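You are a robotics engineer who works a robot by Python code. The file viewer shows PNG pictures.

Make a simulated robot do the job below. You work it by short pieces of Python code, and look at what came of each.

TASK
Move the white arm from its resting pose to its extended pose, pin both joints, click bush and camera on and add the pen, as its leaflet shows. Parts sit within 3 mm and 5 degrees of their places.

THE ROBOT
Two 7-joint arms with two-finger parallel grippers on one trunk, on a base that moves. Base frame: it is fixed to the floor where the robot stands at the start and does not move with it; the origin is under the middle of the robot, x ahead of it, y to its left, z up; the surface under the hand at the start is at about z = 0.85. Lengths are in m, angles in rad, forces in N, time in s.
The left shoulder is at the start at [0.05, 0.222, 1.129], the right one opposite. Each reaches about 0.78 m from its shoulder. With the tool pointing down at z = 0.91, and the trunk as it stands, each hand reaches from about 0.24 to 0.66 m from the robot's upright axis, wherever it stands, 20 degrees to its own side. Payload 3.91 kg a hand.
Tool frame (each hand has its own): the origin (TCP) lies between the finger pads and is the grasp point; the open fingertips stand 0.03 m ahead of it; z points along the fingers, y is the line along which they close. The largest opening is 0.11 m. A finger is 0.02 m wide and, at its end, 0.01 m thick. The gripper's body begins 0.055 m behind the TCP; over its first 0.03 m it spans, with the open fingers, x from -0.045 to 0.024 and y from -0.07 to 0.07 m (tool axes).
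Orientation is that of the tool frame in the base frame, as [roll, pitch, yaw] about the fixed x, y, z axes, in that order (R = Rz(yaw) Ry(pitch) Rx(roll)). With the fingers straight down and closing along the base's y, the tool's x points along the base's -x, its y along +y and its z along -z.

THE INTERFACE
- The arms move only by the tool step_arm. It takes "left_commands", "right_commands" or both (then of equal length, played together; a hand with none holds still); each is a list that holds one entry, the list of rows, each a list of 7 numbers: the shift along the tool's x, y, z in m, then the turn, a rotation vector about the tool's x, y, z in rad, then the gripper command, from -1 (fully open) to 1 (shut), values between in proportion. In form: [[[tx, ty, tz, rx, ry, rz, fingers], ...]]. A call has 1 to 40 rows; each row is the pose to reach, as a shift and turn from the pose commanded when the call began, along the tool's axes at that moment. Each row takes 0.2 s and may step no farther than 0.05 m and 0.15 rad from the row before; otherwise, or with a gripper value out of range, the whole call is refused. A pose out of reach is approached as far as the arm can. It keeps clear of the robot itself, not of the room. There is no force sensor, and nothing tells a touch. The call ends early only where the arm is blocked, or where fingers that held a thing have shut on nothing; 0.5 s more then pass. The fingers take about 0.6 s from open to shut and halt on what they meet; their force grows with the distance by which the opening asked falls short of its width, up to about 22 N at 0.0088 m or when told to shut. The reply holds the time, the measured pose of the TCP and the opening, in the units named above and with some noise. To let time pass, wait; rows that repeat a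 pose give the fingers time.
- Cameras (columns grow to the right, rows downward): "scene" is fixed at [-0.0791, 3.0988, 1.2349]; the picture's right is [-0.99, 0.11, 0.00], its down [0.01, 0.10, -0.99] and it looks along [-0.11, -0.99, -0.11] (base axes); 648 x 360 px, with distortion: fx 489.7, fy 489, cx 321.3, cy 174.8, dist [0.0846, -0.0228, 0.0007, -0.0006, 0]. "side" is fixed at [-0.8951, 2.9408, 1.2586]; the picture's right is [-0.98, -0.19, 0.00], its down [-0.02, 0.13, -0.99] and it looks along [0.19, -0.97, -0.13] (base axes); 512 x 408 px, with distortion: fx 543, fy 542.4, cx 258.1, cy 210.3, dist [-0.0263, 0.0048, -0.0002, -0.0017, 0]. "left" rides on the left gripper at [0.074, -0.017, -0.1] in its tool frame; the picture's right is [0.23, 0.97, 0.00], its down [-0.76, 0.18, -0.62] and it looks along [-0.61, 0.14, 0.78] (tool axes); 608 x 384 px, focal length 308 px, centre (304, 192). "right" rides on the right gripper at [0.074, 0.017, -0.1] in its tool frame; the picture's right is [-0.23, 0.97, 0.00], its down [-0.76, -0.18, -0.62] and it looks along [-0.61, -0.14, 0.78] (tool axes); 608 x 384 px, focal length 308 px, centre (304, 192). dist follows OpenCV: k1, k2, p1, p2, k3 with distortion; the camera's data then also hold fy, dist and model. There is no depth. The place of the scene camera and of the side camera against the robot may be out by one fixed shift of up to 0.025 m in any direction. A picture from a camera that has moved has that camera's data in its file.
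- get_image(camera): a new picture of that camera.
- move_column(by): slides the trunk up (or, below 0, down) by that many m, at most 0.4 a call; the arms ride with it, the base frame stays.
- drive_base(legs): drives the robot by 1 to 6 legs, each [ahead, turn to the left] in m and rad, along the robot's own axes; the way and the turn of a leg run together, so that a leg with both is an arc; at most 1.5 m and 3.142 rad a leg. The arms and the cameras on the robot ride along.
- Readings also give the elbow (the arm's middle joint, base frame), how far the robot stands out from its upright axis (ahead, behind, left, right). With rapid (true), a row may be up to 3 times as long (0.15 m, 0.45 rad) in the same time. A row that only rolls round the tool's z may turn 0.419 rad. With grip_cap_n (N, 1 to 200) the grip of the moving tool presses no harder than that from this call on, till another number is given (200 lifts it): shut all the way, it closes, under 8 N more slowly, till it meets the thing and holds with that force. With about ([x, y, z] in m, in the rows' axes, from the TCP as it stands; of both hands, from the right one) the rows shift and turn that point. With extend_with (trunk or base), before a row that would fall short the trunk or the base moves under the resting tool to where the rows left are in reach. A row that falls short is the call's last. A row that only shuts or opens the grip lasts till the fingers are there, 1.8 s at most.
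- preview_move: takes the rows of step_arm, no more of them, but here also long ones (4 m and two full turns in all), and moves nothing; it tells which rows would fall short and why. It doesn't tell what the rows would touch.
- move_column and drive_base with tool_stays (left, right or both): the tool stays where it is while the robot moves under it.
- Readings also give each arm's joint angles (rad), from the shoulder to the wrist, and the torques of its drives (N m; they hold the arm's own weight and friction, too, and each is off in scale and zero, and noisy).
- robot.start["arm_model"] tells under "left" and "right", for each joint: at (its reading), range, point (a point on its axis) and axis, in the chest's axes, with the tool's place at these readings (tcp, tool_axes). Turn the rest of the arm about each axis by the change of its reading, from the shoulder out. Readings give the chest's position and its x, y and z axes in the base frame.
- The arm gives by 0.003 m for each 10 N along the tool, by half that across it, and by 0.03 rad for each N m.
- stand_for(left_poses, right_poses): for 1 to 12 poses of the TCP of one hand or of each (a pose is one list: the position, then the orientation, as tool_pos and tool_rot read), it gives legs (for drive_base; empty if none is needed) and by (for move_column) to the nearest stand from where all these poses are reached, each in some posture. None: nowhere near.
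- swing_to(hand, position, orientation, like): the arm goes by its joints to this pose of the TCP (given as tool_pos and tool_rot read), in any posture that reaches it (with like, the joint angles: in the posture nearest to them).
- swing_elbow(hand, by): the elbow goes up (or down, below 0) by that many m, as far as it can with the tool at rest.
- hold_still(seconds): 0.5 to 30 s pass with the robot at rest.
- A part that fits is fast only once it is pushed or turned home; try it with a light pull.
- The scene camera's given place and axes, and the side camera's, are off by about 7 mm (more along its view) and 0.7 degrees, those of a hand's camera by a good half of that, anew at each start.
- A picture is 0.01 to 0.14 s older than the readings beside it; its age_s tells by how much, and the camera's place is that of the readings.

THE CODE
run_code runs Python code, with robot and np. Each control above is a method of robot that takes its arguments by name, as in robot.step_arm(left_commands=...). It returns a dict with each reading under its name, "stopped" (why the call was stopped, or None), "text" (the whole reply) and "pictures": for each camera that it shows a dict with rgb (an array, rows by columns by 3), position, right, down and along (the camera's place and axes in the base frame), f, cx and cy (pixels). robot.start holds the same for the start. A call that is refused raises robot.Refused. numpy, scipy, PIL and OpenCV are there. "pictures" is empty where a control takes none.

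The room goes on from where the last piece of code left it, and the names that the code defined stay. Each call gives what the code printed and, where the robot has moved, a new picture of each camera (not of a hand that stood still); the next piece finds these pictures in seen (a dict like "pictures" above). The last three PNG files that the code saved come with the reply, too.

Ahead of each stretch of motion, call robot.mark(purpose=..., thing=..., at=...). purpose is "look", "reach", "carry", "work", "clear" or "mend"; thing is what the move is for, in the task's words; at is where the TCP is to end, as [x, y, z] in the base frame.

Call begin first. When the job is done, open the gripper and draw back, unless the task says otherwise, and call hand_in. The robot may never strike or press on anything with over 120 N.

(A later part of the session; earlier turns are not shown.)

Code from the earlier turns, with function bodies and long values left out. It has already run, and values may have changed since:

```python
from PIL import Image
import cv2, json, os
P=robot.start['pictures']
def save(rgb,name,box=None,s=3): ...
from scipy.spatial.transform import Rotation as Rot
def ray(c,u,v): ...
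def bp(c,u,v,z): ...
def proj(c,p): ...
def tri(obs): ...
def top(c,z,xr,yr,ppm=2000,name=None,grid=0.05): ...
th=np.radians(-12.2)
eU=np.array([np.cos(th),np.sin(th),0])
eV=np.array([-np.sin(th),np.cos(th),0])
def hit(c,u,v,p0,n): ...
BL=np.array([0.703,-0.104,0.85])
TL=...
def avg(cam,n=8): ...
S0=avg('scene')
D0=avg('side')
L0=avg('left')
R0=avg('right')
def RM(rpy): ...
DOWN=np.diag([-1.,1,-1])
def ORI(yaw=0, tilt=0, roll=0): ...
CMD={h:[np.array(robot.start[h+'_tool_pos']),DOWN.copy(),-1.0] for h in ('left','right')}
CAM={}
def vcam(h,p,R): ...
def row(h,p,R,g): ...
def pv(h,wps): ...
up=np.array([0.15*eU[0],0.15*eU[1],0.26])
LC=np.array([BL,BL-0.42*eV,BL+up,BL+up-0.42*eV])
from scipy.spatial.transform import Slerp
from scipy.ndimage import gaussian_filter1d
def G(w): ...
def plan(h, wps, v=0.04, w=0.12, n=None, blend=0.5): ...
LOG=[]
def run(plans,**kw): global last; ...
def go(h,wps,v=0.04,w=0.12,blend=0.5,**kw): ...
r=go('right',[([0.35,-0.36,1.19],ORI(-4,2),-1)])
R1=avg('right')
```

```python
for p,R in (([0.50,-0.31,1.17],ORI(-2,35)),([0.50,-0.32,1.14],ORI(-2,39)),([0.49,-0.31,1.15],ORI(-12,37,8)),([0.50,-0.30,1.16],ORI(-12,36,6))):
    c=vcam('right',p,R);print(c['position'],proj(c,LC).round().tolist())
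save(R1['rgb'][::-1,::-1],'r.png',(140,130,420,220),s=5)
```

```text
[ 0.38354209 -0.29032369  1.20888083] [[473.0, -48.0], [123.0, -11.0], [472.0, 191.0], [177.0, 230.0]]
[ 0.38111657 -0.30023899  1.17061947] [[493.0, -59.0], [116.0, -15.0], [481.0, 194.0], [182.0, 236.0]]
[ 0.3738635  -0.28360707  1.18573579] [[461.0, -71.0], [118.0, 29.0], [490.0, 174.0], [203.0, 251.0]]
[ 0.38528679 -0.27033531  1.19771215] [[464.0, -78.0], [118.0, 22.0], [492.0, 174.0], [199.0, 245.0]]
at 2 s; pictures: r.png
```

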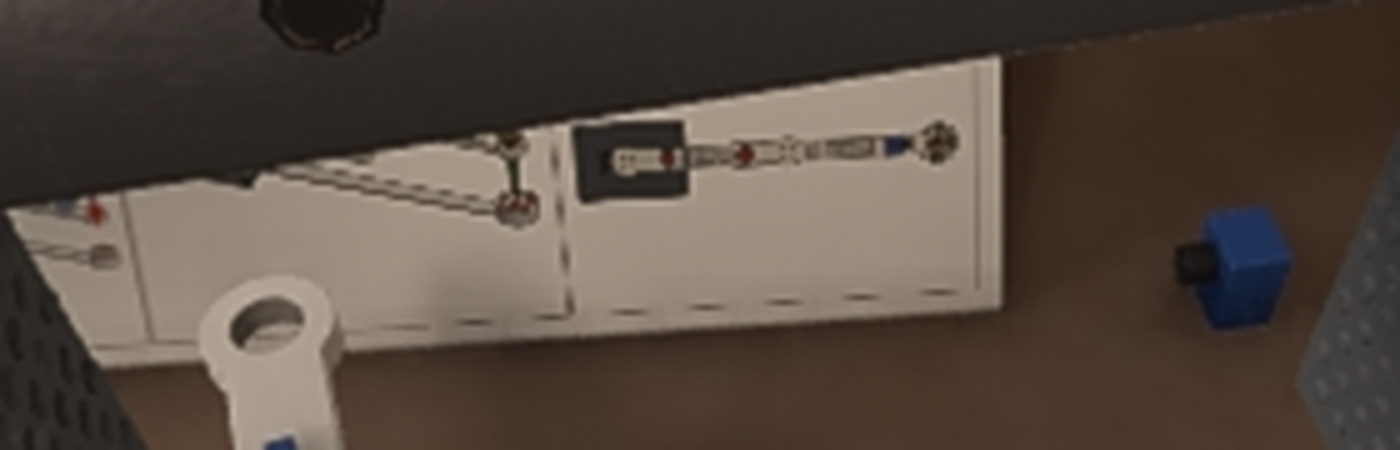

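```python
robot.mark(purpose='look',thing='leaflet',at=[0.52,-0.31,1.17])
r=go('right',[([0.52,-0.31,1.17],ORI(1,37),-1)])
R2=avg('right')
save(R2['rgb'][::-1,::-1],'r.png',(90,130,530,384),s=4)
```

```text
right rows 7 pos [ 0.5193 -0.3096  1.1678] err mm [-0.7  0.4 -2.2] rot err deg [-0.03  0.27  0.22] w 0.11 elbow [0.1442, -0.4347, 1.3173] 
  q [-0.387, 2.313, 0.581, 1.712, 1.918, -0.981, 0.576] tq [8.49, 5.05, 4.6, -4.22, -0.42, 0.55, 0.0]
stopped None t 3.8 base [0.0003, -0.0021, -0.001] chest [0.0001, 0.0001, 1.1305]
at 4 s; pictures: scene, right, side, r.png
```

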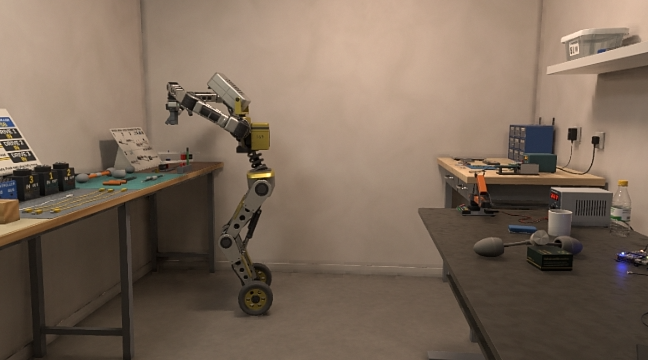

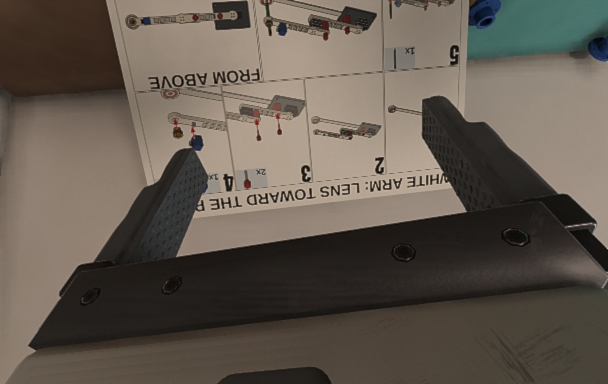

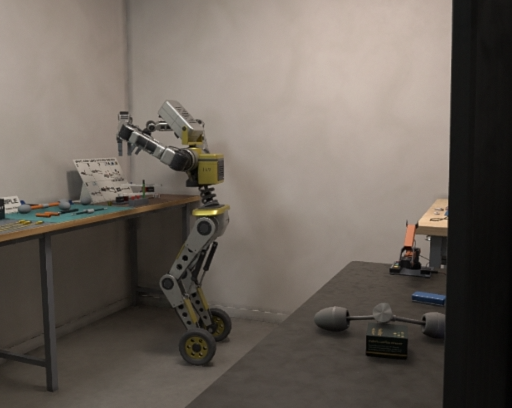

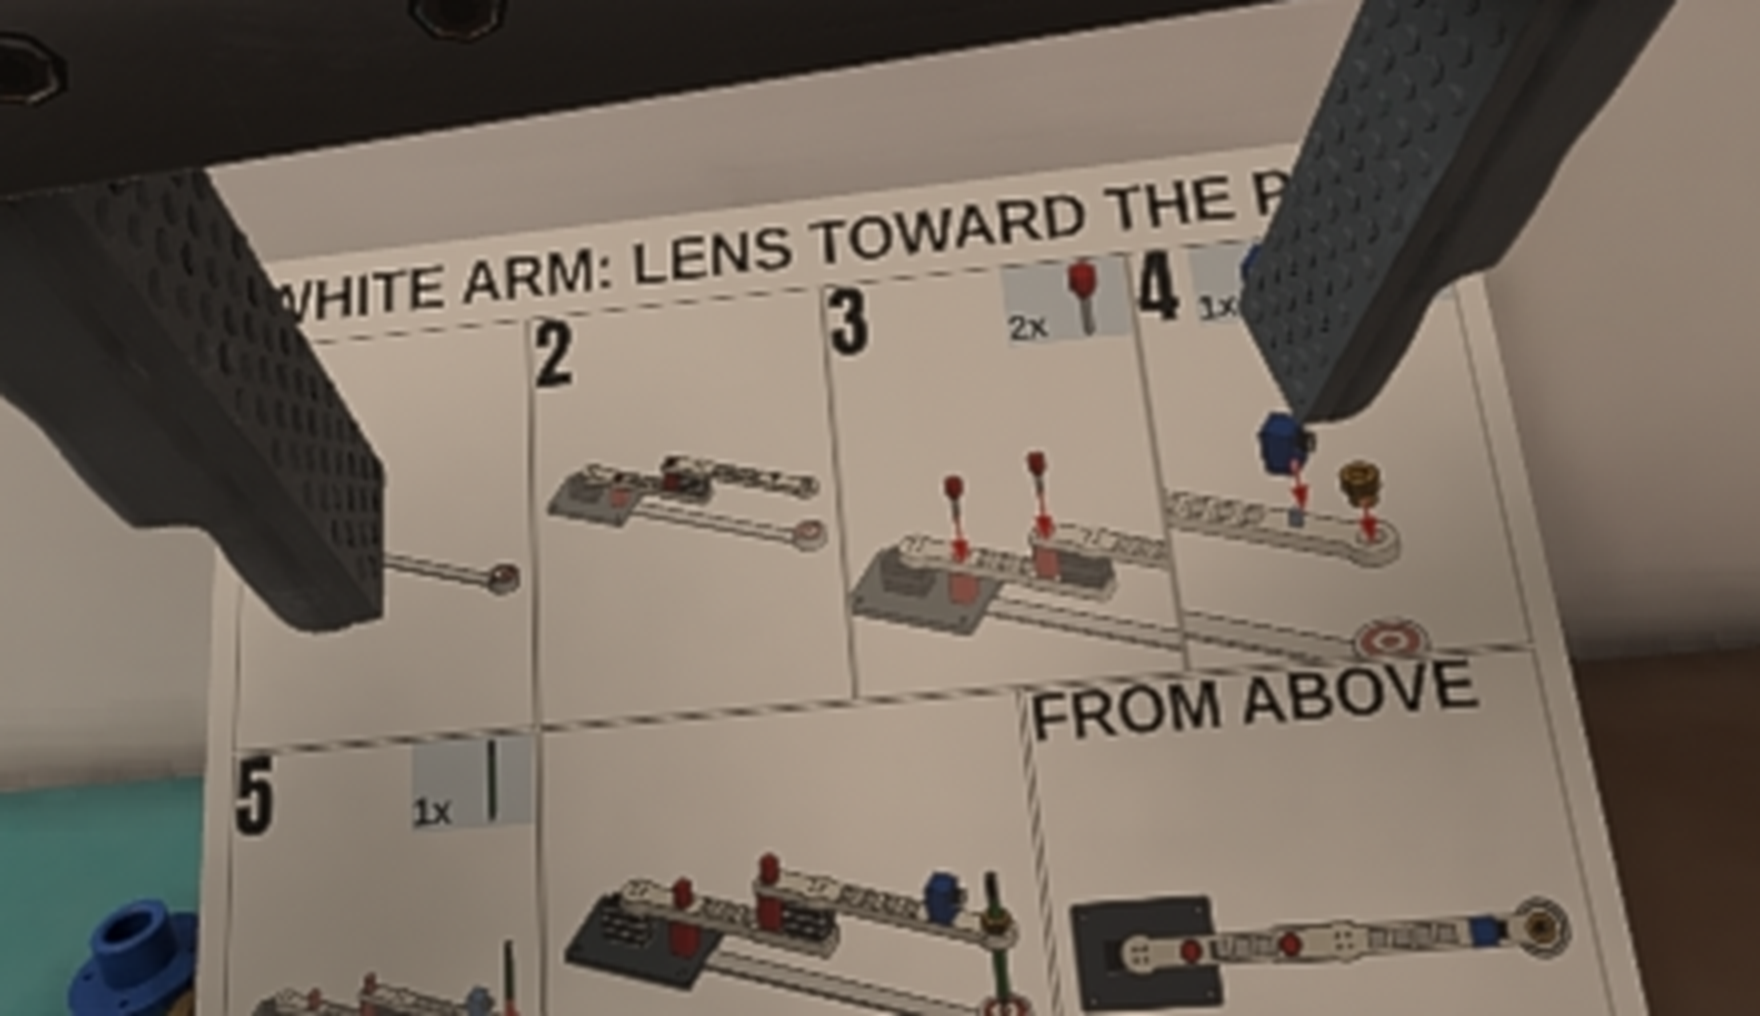

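```python
def zoom(c,box,s=8,name='z.png',marks=(),gain=1.0,step=10,lines=()):
    x0,y0,x1,y1=box
    a=np.clip(255*(c['rgb'][y0:y1,x0:x1]/255.)**(1/gain),0,255).astype(np.uint8)
    im=cv2.resize(a,None,fx=s,fy=s,interpolation=cv2.INTER_CUBIC)
    X=lambda u:int(round((u-x0+.5)*s-.5));Y=lambda v:int(round((v-y0+.5)*s-.5))
    for u in range(-(-x0//step)*step,x1,step):
        cv2.line(im,(X(u),0),(X(u),8),(255,255,0),1);cv2.putText(im,str(u),(X(u)-12,20),0,0.4,(255,255,0),1)
        for v in range(-(-y0//step)*step,y1,step): cv2.circle(im,(X(u),Y(v)),1,(255,255,0),-1)
    for v in range(-(-y0//step)*step,y1,step):
        cv2.line(im,(0,Y(v)),(8,Y(v)),(255,255,0),1);cv2.putText(im,str(v),(10,Y(v)+4),0,0.4,(255,255,0),1)
    for u,v in marks: cv2.drawMarker(im,(X(u),Y(v)),(0,255,255),cv2.MARKER_CROSS,10,1)
    for L in lines: cv2.polylines(im,[np.array([[X(u),Y(v)] for u,v in L],np.int32)],False,(0,255,0),1,cv2.LINE_AA)
    Image.fromarray(im).save(name)
    return im
save(R2['rgb'][::-1,::-1],'r.png',(280,185,500,384),s=7)
zoom(R1,(355,0,605,205),6,'a.png',gain=1.3)
zoom(L0,(0,0,310,150),6,'b.png',gain=1.3)
```

```text
at 4 s; pictures: r.png, a.png, b.png
```

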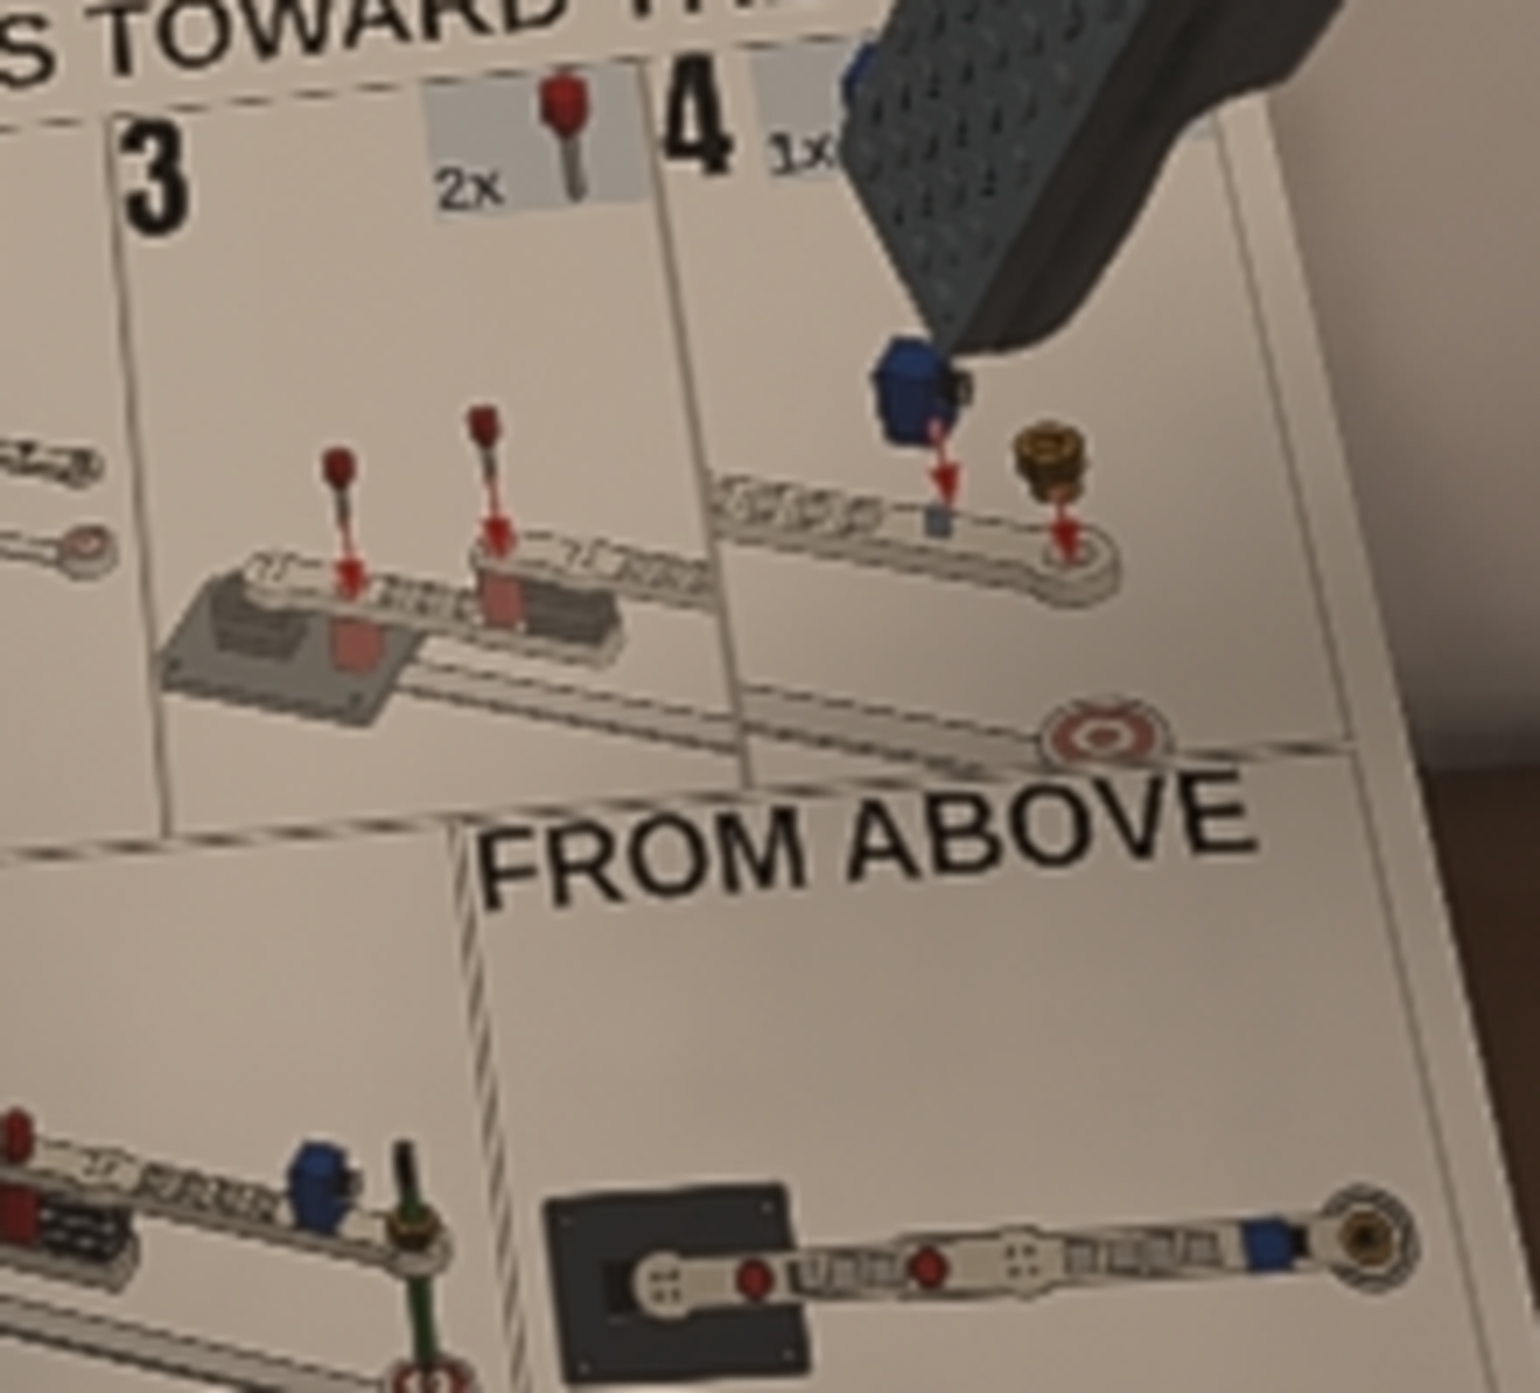

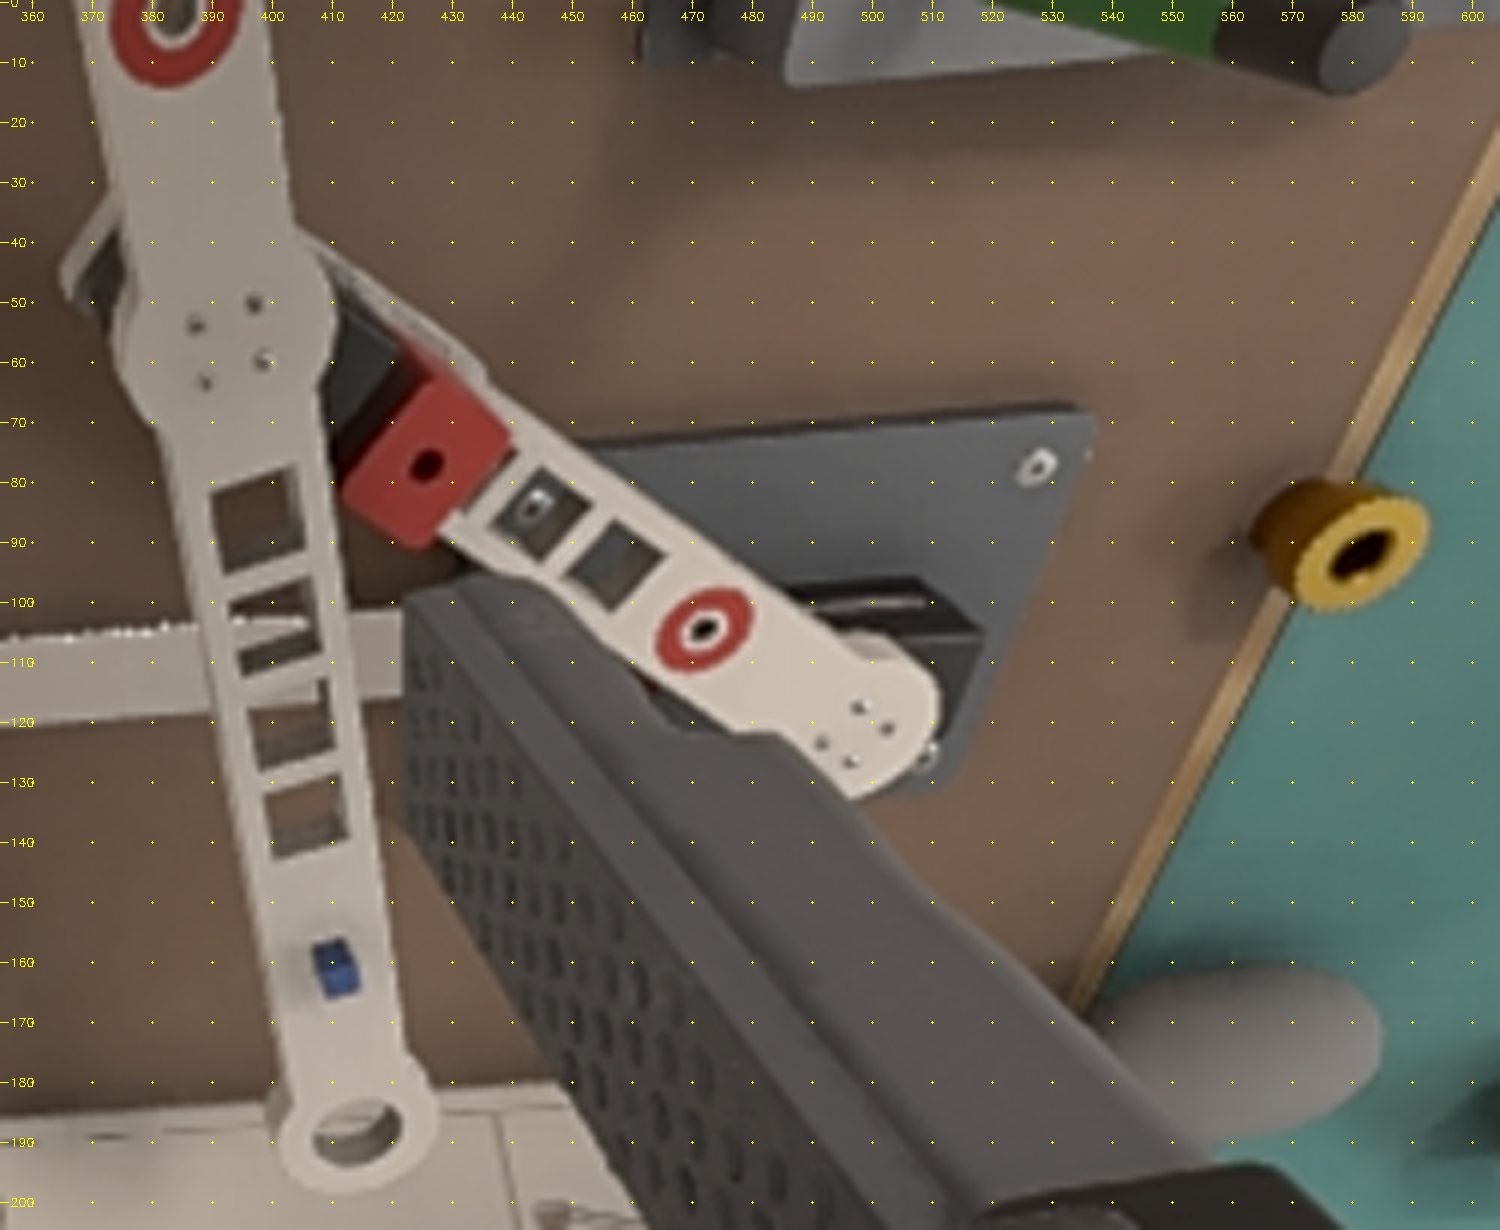

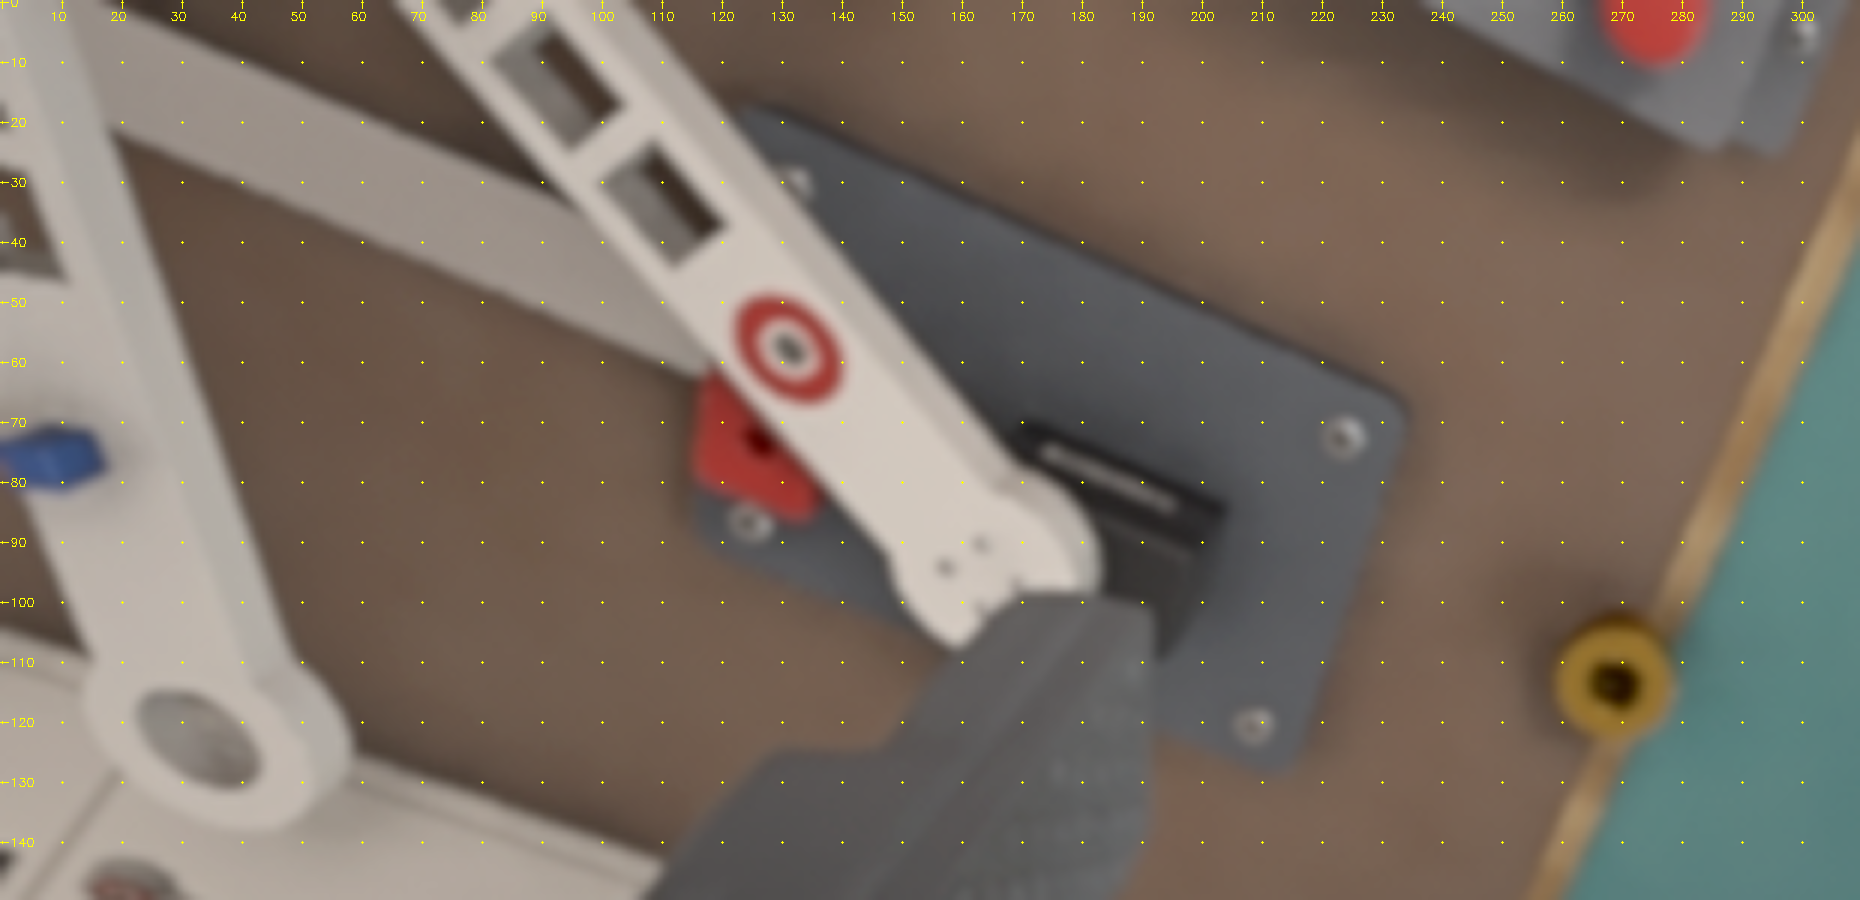

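```python
obs={'J1':[(R1,497.0,122.1),(L0,163.0,95.4)],
'H1':[(R1,472.0,104.5),(L0,131.2,57.7)],
'ring':[(R1,414.2,188.3),(L0,32.8,122.6)],
'bush':[(R1,581.5,91.9),(L0,268.6,113.5)],
'sc1':[(R1,527.7,77.5),(L0,223.5,72.7)],
'sc2':[(R1,443.7,84.3),(L0,131.0,31.0)],
'sc3':[(R1,508.8,125.6),(L0,208.4,120.5)],
}
for k,o in obs.items(): print(k,*tri(o))
zoom(R0,(370,60,608,240),7,'a.png',gain=1.5)
zoom(R2,(130,80,500,260),5,'b.png',gain=1.8)
zoom(L0,(100,80,500,270),4,'c.png',gain=1.5)
```

```text
J1 [ 0.54266057 -0.14304225  0.90830304] [array([-0.1,  0.8]), array([ 0.3, -0.8])]
H1 [ 0.50614279 -0.17643992  0.90715042] [array([-0.1,  0.7]), array([ 0.3, -0.7])]
ring [ 0.58474366 -0.26911025  0.95620037] [array([0.1, 1. ]), array([ 0.5, -1.1])]
bush [ 0.55433864 -0.01458646  0.87063834] [array([-0.2,  0.8]), array([ 0.3, -0.7])]
sc1 [ 0.51738876 -0.08219142  0.85712826] [array([-0.1,  0.7]), array([ 0.2, -0.6])]
sc2 [ 0.4920864  -0.19544518  0.85842101] [array([-0.1,  0.7]), array([ 0.2, -0.8])]
sc3 [ 0.59059084 -0.09877416  0.85800282] [array([-0.1,  0.9]), array([ 0.3, -0.9])]
at 4 s; pictures: a.png, b.png, c.png
```

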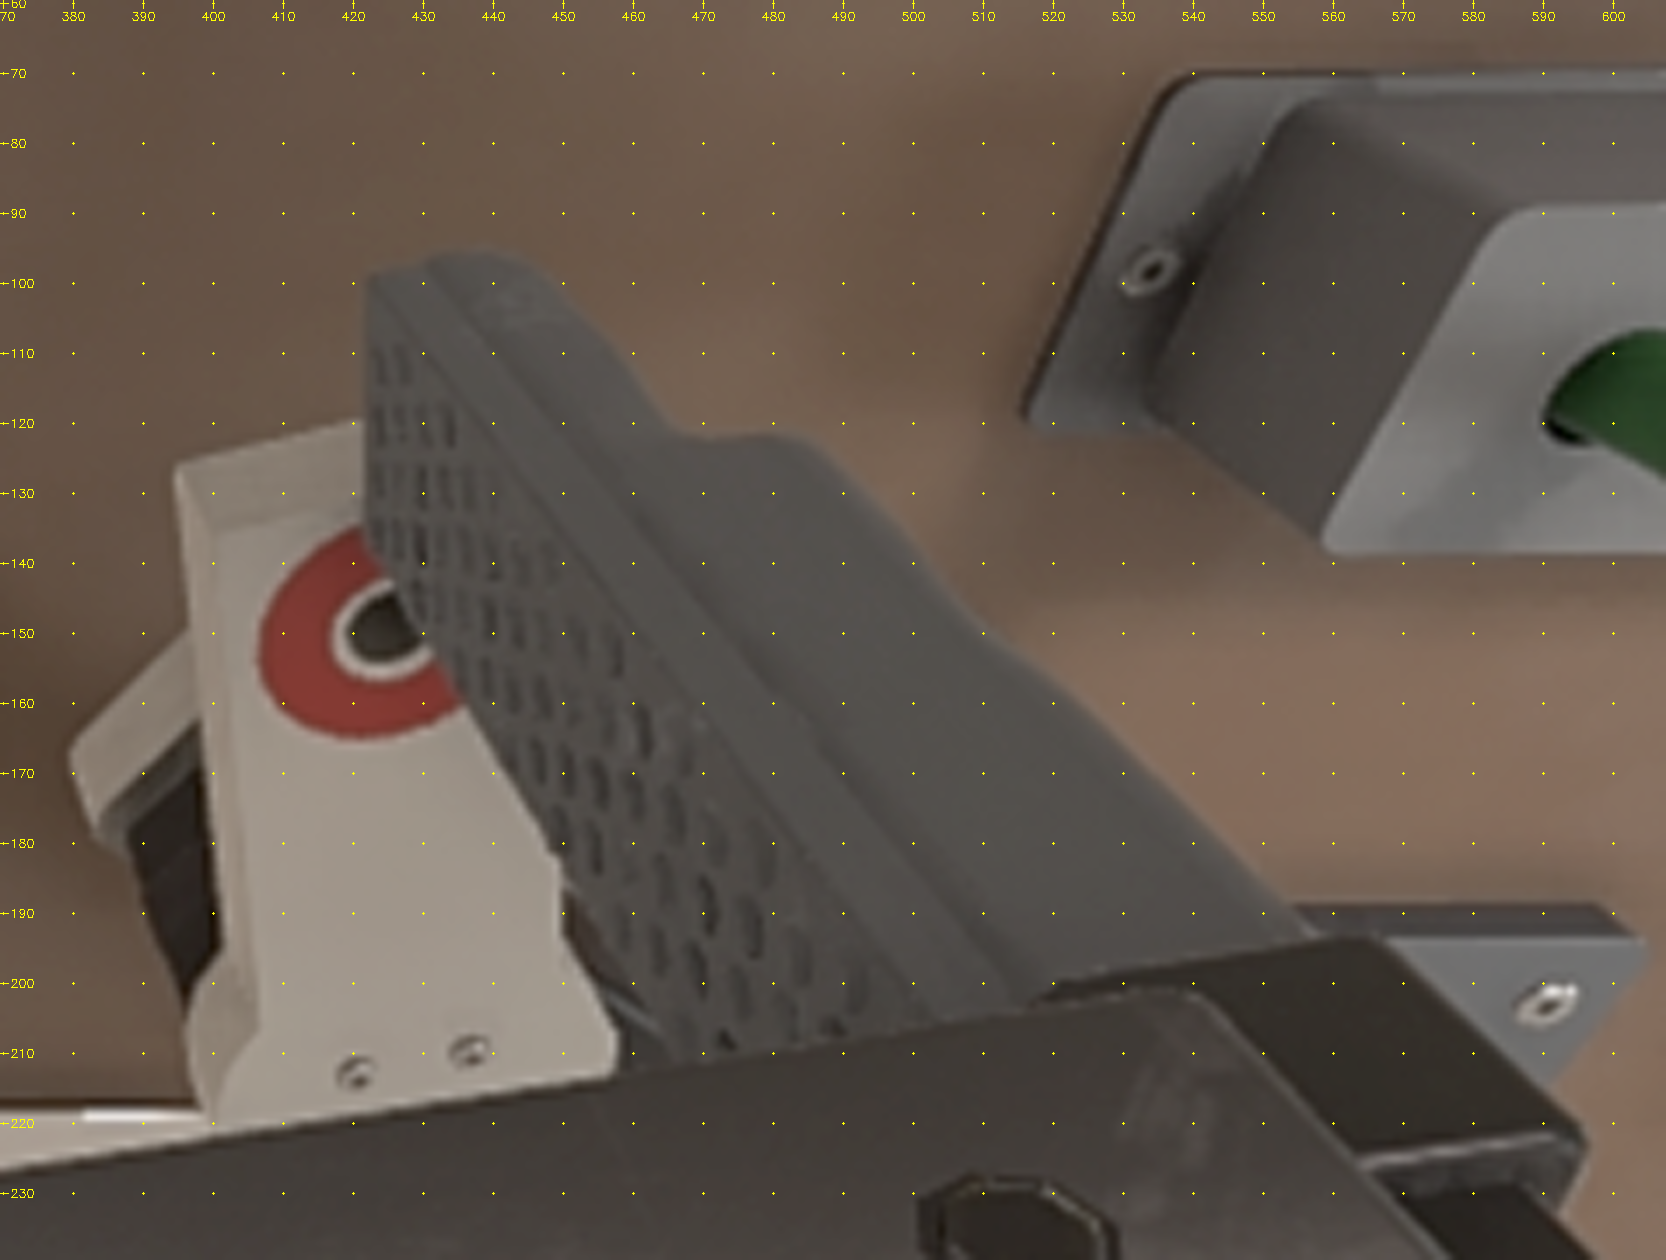

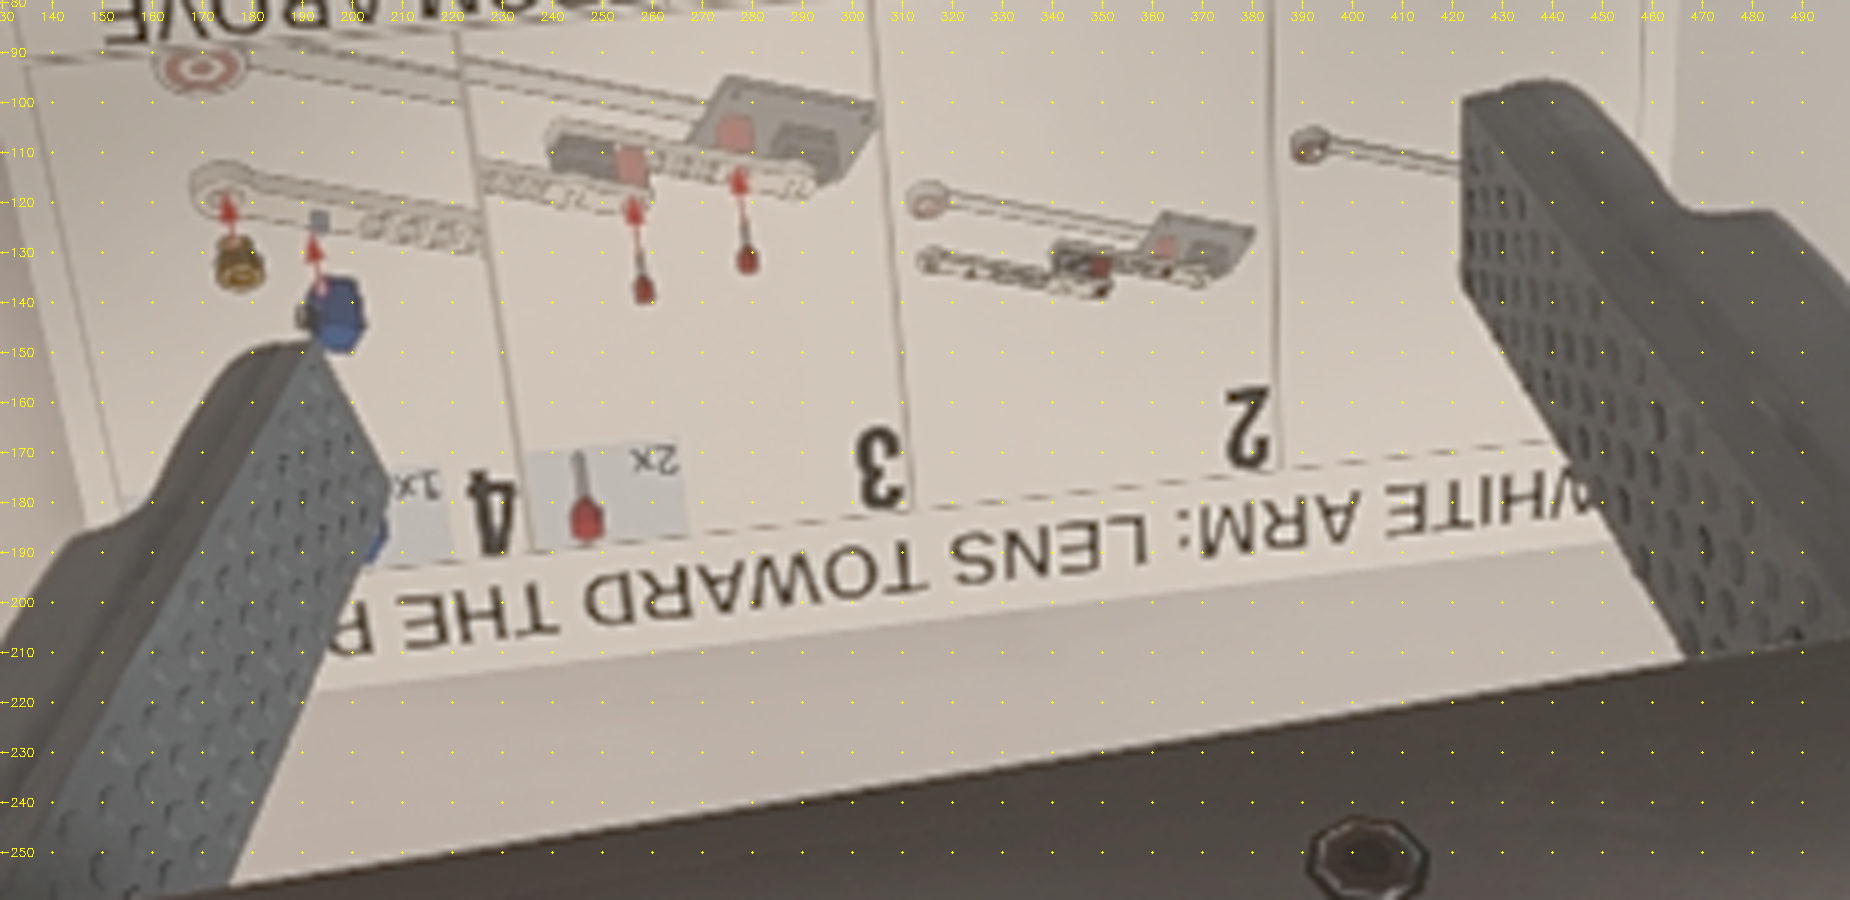

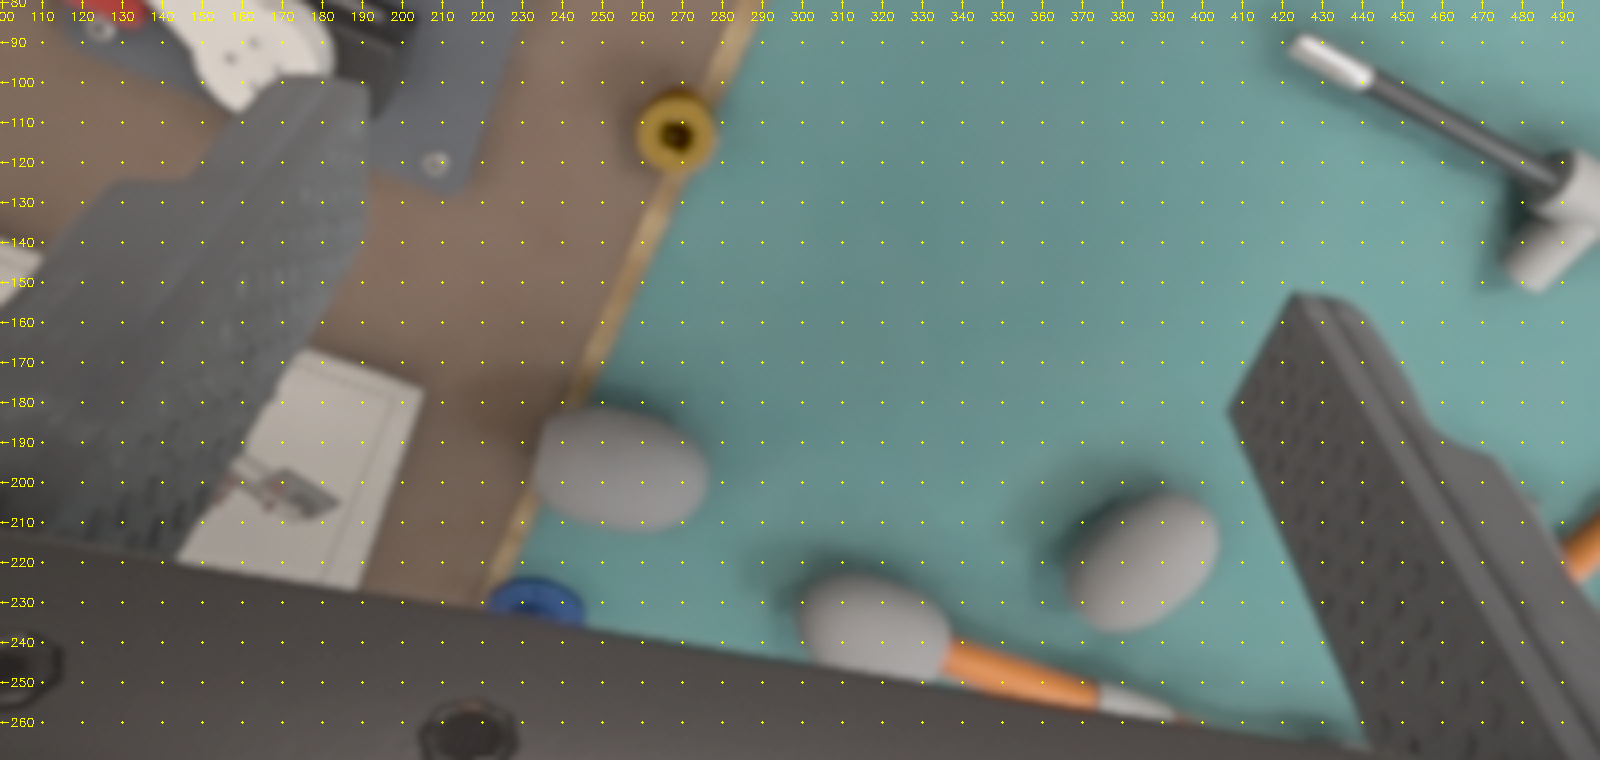

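```python
from scipy.optimize import least_squares
for nm,c,rr,h in (('R0',R0,robot.start,'right'),('R1',R1,LOG[0][2],'right'),('R2',R2,LOG[1][2],'right'),('L0',L0,robot.start,'left')):
    p=np.array(rr[h+'_tool_pos']);R=RM(rr[h+'_tool_rot']);print(nm,(R.T@(c['position']-p)).round(4),(R.T@c['along']).round(4),(R.T@c['right']).round(4))
FO={'right':[((1,1),(422,99)),((-1,1),(422,137)),((1,-1),(192.5,148)),((-1,-1),(208,177))],
    'left':[((1,-1),(191.5,101)),((-1,-1),(191.5,140)),((1,1),(422.5,152)),((-1,1),(406,182))]}
for h in FO:
    c=vcam(h,np.zeros(3),np.eye(3))
    for (a,b),uv in FO[h]: print(h,proj(c,[a*0.01,b*0.055,0.03]).round(1),uv,(bp(c,*uv,0.03)*1e3).round(1))
zoom(R0,(160,200,340,270),9,'a.png',gain=1.3)
zoom(R1,(195,95,375,220),9,'b.png',gain=1.5)
```

```text
R0 [ 0.0735  0.0155 -0.0991] [-0.6054 -0.1416  0.7832] [-2.266e-01  9.740e-01  9.000e-04]
R1 [ 0.0729  0.0161 -0.0994] [-0.6059 -0.1421  0.7828] [-0.2259  0.9742  0.0021]
R2 [ 0.0741  0.0166 -0.1007] [-0.6049 -0.1417  0.7836] [-2.276e-01  9.738e-01  2.000e-04]
L0 [ 0.0721 -0.0187 -0.1002] [-0.6078  0.1412  0.7815] [2.270e-01 9.739e-01 5.000e-04]
right [425.8 102.8] (422, 99) [12.1 53.4 30. ]
right [425.3 142.3] (422, 137) [-6.7 53.5 30. ]
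right [192.6 152.2] (192.5, 148) [ 12.2 -54.   30. ]
right [209.6 184.2] (208, 177) [ -5.5 -53.9  30. ]
left [190.8  99.5] (191.5, 101) [  9.4 -54.7  30. ]
left [190.7 139.1] (191.5, 140) [-10.4 -54.6  30. ]
left [422.4 149. ] (422.5, 152) [ 8.4 55.8 30. ]
left [405.  181.1] (406, 182) [-10.4  55.8  30. ]
at 4 s; pictures: a.png, b.png
```

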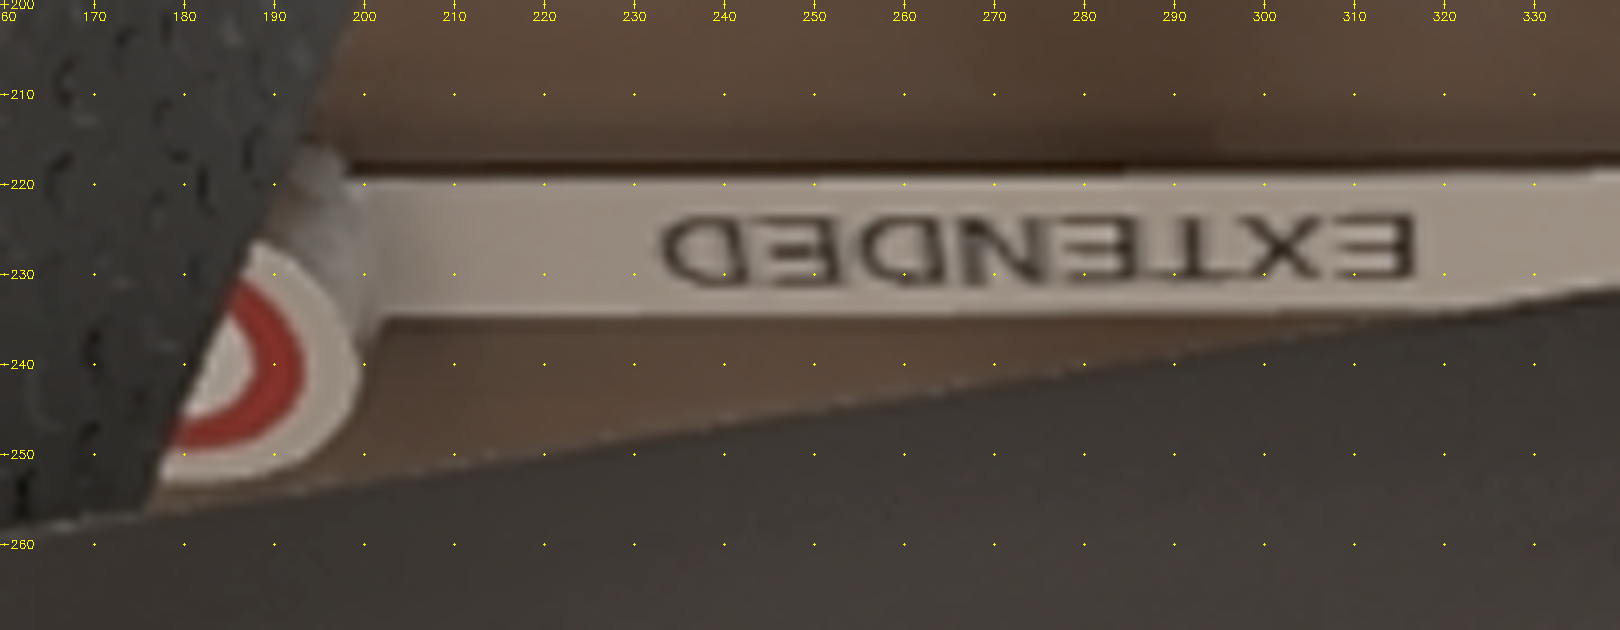

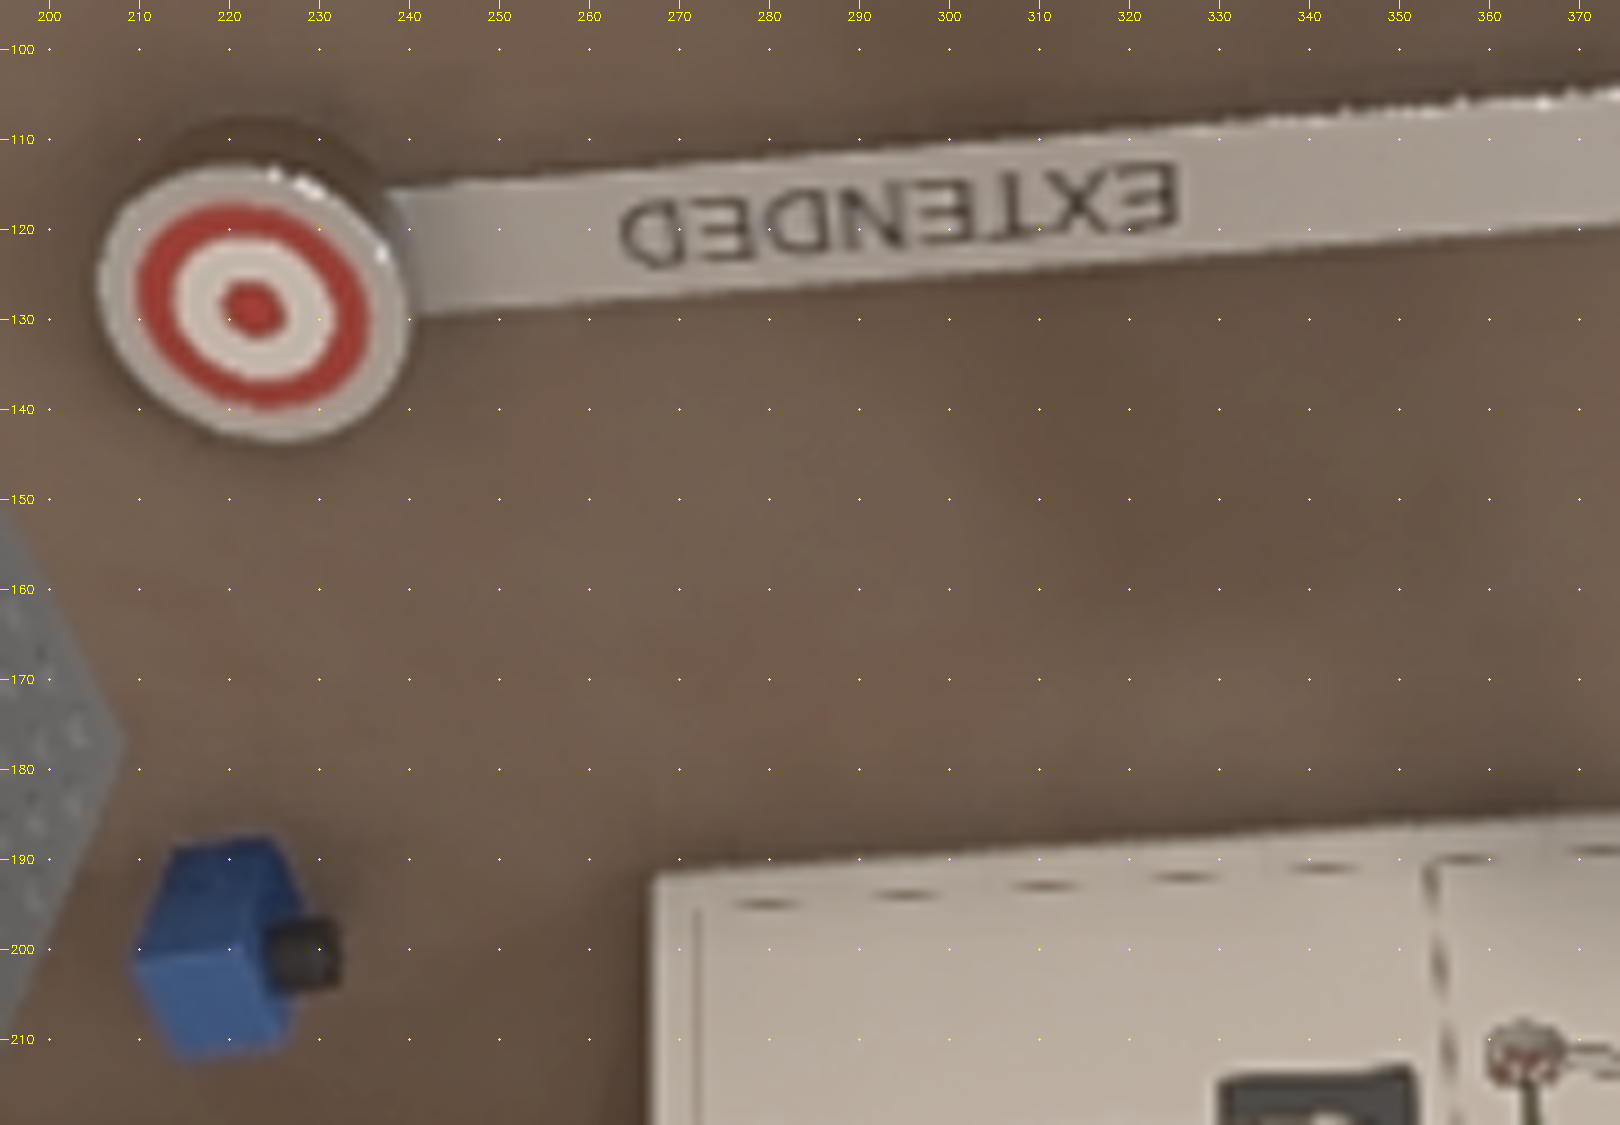

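```python
print(last['pictures'].keys())
if 'right' in last['pictures']: print(last['pictures']['right']['position'],R2['position'],last['pictures']['right']['along'],R2['along'])
print(seen['right']['position'],seen['right']['along'],R2['position'],R2['along'])
V={'R0':('right',R0),'R1':('right',R1),'R2':('right',R2),'L0':('left',L0)}
OB={'J1':[('R1',497.0,122.1),('L0',163.0,95.4)],
'H1r':[('R1',472.0,104.5),('L0',131.2,57.7)],
'ringr':[('R1',414.2,188.3),('L0',32.8,122.6)],
'bush':[('R1',581.5,91.9),('L0',268.6,113.5)],
'sc1':[('R1',527.7,77.5),('L0',223.5,72.7),('R0',590.6,203.0)],
'sc2':[('R1',443.7,84.3),('L0',131.0,31.0)],
'sc3':[('R1',508.8,125.6),('L0',208.4,120.5)],
'H2r':[('R1',383.8,1.6),('R0',425.0,149.2)],
'e1r':[('R1',387.2,53.8),('R0',420.6,212.8)],
'e2r':[('R1',397.0,50.3),('R0',436.7,209.7)],
'tE1':[('R1',324.5,112.9),('R0',316.0,223.6)],
'tE2':[('R1',325.0,119.1),('R0',316.0,229.9)],
'tX':[('R1',313.9,116.8),('R0',301.8,226.9)],
'tD1':[('R1',283.2,119.3),('R0',259.7,227.3)],
'tD2':[('R1',267.0,120.5),('R0',237.6,227.5)],
}
def cc(h,c,x):
    # corrected camera: x = shift (cam axes, m) and rotvec (cam axes)
    M=np.stack([c['right'],c['down'],c['along']],1);U,_,Vt=np.linalg.svd(M);M=U@Vt
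    M2=M@Rot.from_rotvec(x[3:6]).as_matrix();d=dict(c)
    d.update(position=c['position']+M@x[:3],right=M2[:,0],down=M2[:,1],along=M2[:,2],cx=303.5,cy=191.5);return d
CAM['right']['position']=np.array([0.0735,0.0160,-0.0997])
CAL={'left':np.zeros(6),'right':np.zeros(6)};PT={};DV={}
def BA(show=True):
    global CAL,PT,DV
    names=[k for k in OB if len(OB[k])>1];vs=list(V)
    x0=np.r_[CAL['left'],CAL['right'],0.009,0.03,np.zeros(6*len(vs)),np.concatenate([tri([(V[v][1],a,b) for v,a,b in OB[k]])[0] for k in names])]
    o=14+6*len(vs)
    def f(x):
        cal={'left':x[:6],'right':x[6:12]};res=[]
        C_={v:cc(V[v][0],V[v][1],cal[V[v][0]]+x[14+6*i:20+6*i]) for i,v in enumerate(vs)}
        for i,k in enumerate(names):
            for v,a,b in OB[k]: res+=list((proj(C_[v],x[o+3*i:o+3*i+3])-[a,b])/0.4)
        for h in FO:
            c=cc(h,vcam(h,np.zeros(3),np.eye(3)),cal[h])
            for (a,b),uv in FO[h]: res+=list((proj(c,[a*x[12],b*0.055,x[13]])-uv)/1.0)
            res+=list(cal[h]/np.array([.003]*3+[.006]*3))
        res+=[(x[12]-0.0095)/0.001,(x[13]-0.03)/0.0005]
        res+=list(x[14:o]/np.tile([.0003]*3+[.0008]*3,len(vs)))
        return np.array(res)
    s=least_squares(f,x0,x_scale=1e-3,loss='soft_l1',f_scale=2);x=s.x
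    CAL={'left':x[:6],'right':x[6:12]};DV={v:x[14+6*i:20+6*i] for i,v in enumerate(vs)}
    print('cost',s.cost.round(1),'n',len(s.fun)-len(x),{h:(CAL[h]*1e3).round(1) for h in CAL},x[12:14].round(4))
    for i,k in enumerate(names):
        PT[k]=x[o+3*i:o+3*i+3]
        if show is True or k in show: print(k,PT[k].round(4),[(v,*np.round(proj(C(v),PT[k])-[a,b],1).tolist()) for v,a,b in OB[k]])
def C(v): return cc(V[v][0],V[v][1],CAL[V[v][0]]+DV.get(v,0))
BA()
```

```text
dict_keys([])
[ 0.3994 -0.2955  1.2042] [ 0.9562 -0.1215 -0.2663] [ 0.3994 -0.2955  1.2042] [ 0.9562 -0.1215 -0.2663]
cost 3.5 n 33 {'left': array([-0.8, -1. ,  0.3,  0.1,  2.1, -3.1]), 'right': array([ 0.9,  1.6, -1.3, -3.1, -2.9, -4.7])} [0.0095 0.03  ]
J1 [ 0.544  -0.143   0.9084] [('R1', 0.0, 0.0), ('L0', 0.0, -0.0)]
H1r [ 0.5075 -0.1765  0.9073] [('R1', -0.0, -0.1), ('L0', -0.0, 0.1)]
ringr [ 0.5866 -0.2689  0.9566] [('R1', 0.0, 0.1), ('L0', 0.0, -0.1)]
bush [ 0.5556 -0.0144  0.87  ] [('R1', 0.0, 0.0), ('L0', 0.0, -0.0)]
sc1 [ 0.5187 -0.0822  0.8566] [('R1', -0.0, -0.1), ('L0', -0.0, 0.1), ('R0', -0.0, 0.0)]
sc2 [ 0.4937 -0.1957  0.8582] [('R1', -0.0, -0.1), ('L0', -0.0, 0.1)]
sc3 [ 0.5923 -0.0985  0.8575] [('R1', 0.0, 0.2), ('L0', 0.1, -0.1)]
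H2r [ 0.3463 -0.2811  0.9556] [('R1', -0.3, 0.1), ('R0', 0.2, -0.1)]
e1r [ 0.3937 -0.2834  0.9561] [('R1', 0.1, -0.0), ('R0', -0.1, 0.0)]
e2r [ 0.3932 -0.2735  0.9561] [('R1', 0.0, -0.0), ('R0', -0.0, 0.0)]
tE1 [ 0.4906 -0.3688  0.8511] [('R1', 0.0, -0.0), ('R0', -0.0, -0.0)]
tE2 [ 0.5012 -0.3708  0.8505] [('R1', -0.1, 0.0), ('R0', 0.1, 0.0)]
tX [ 0.4923 -0.3859  0.851 ] [('R1', 0.2, -0.0), ('R0', -0.1, -0.0)]
tD1 [ 0.4823 -0.4332  0.8511] [('R1', -0.1, -0.0), ('R0', 0.0, 0.0)]
tD2 [ 0.4766 -0.4579  0.8515] [('R1', -0.1, -0.0), ('R0', 0.1, 0.0)]
at 4 s; pictures: none, as the robot has not moved
```

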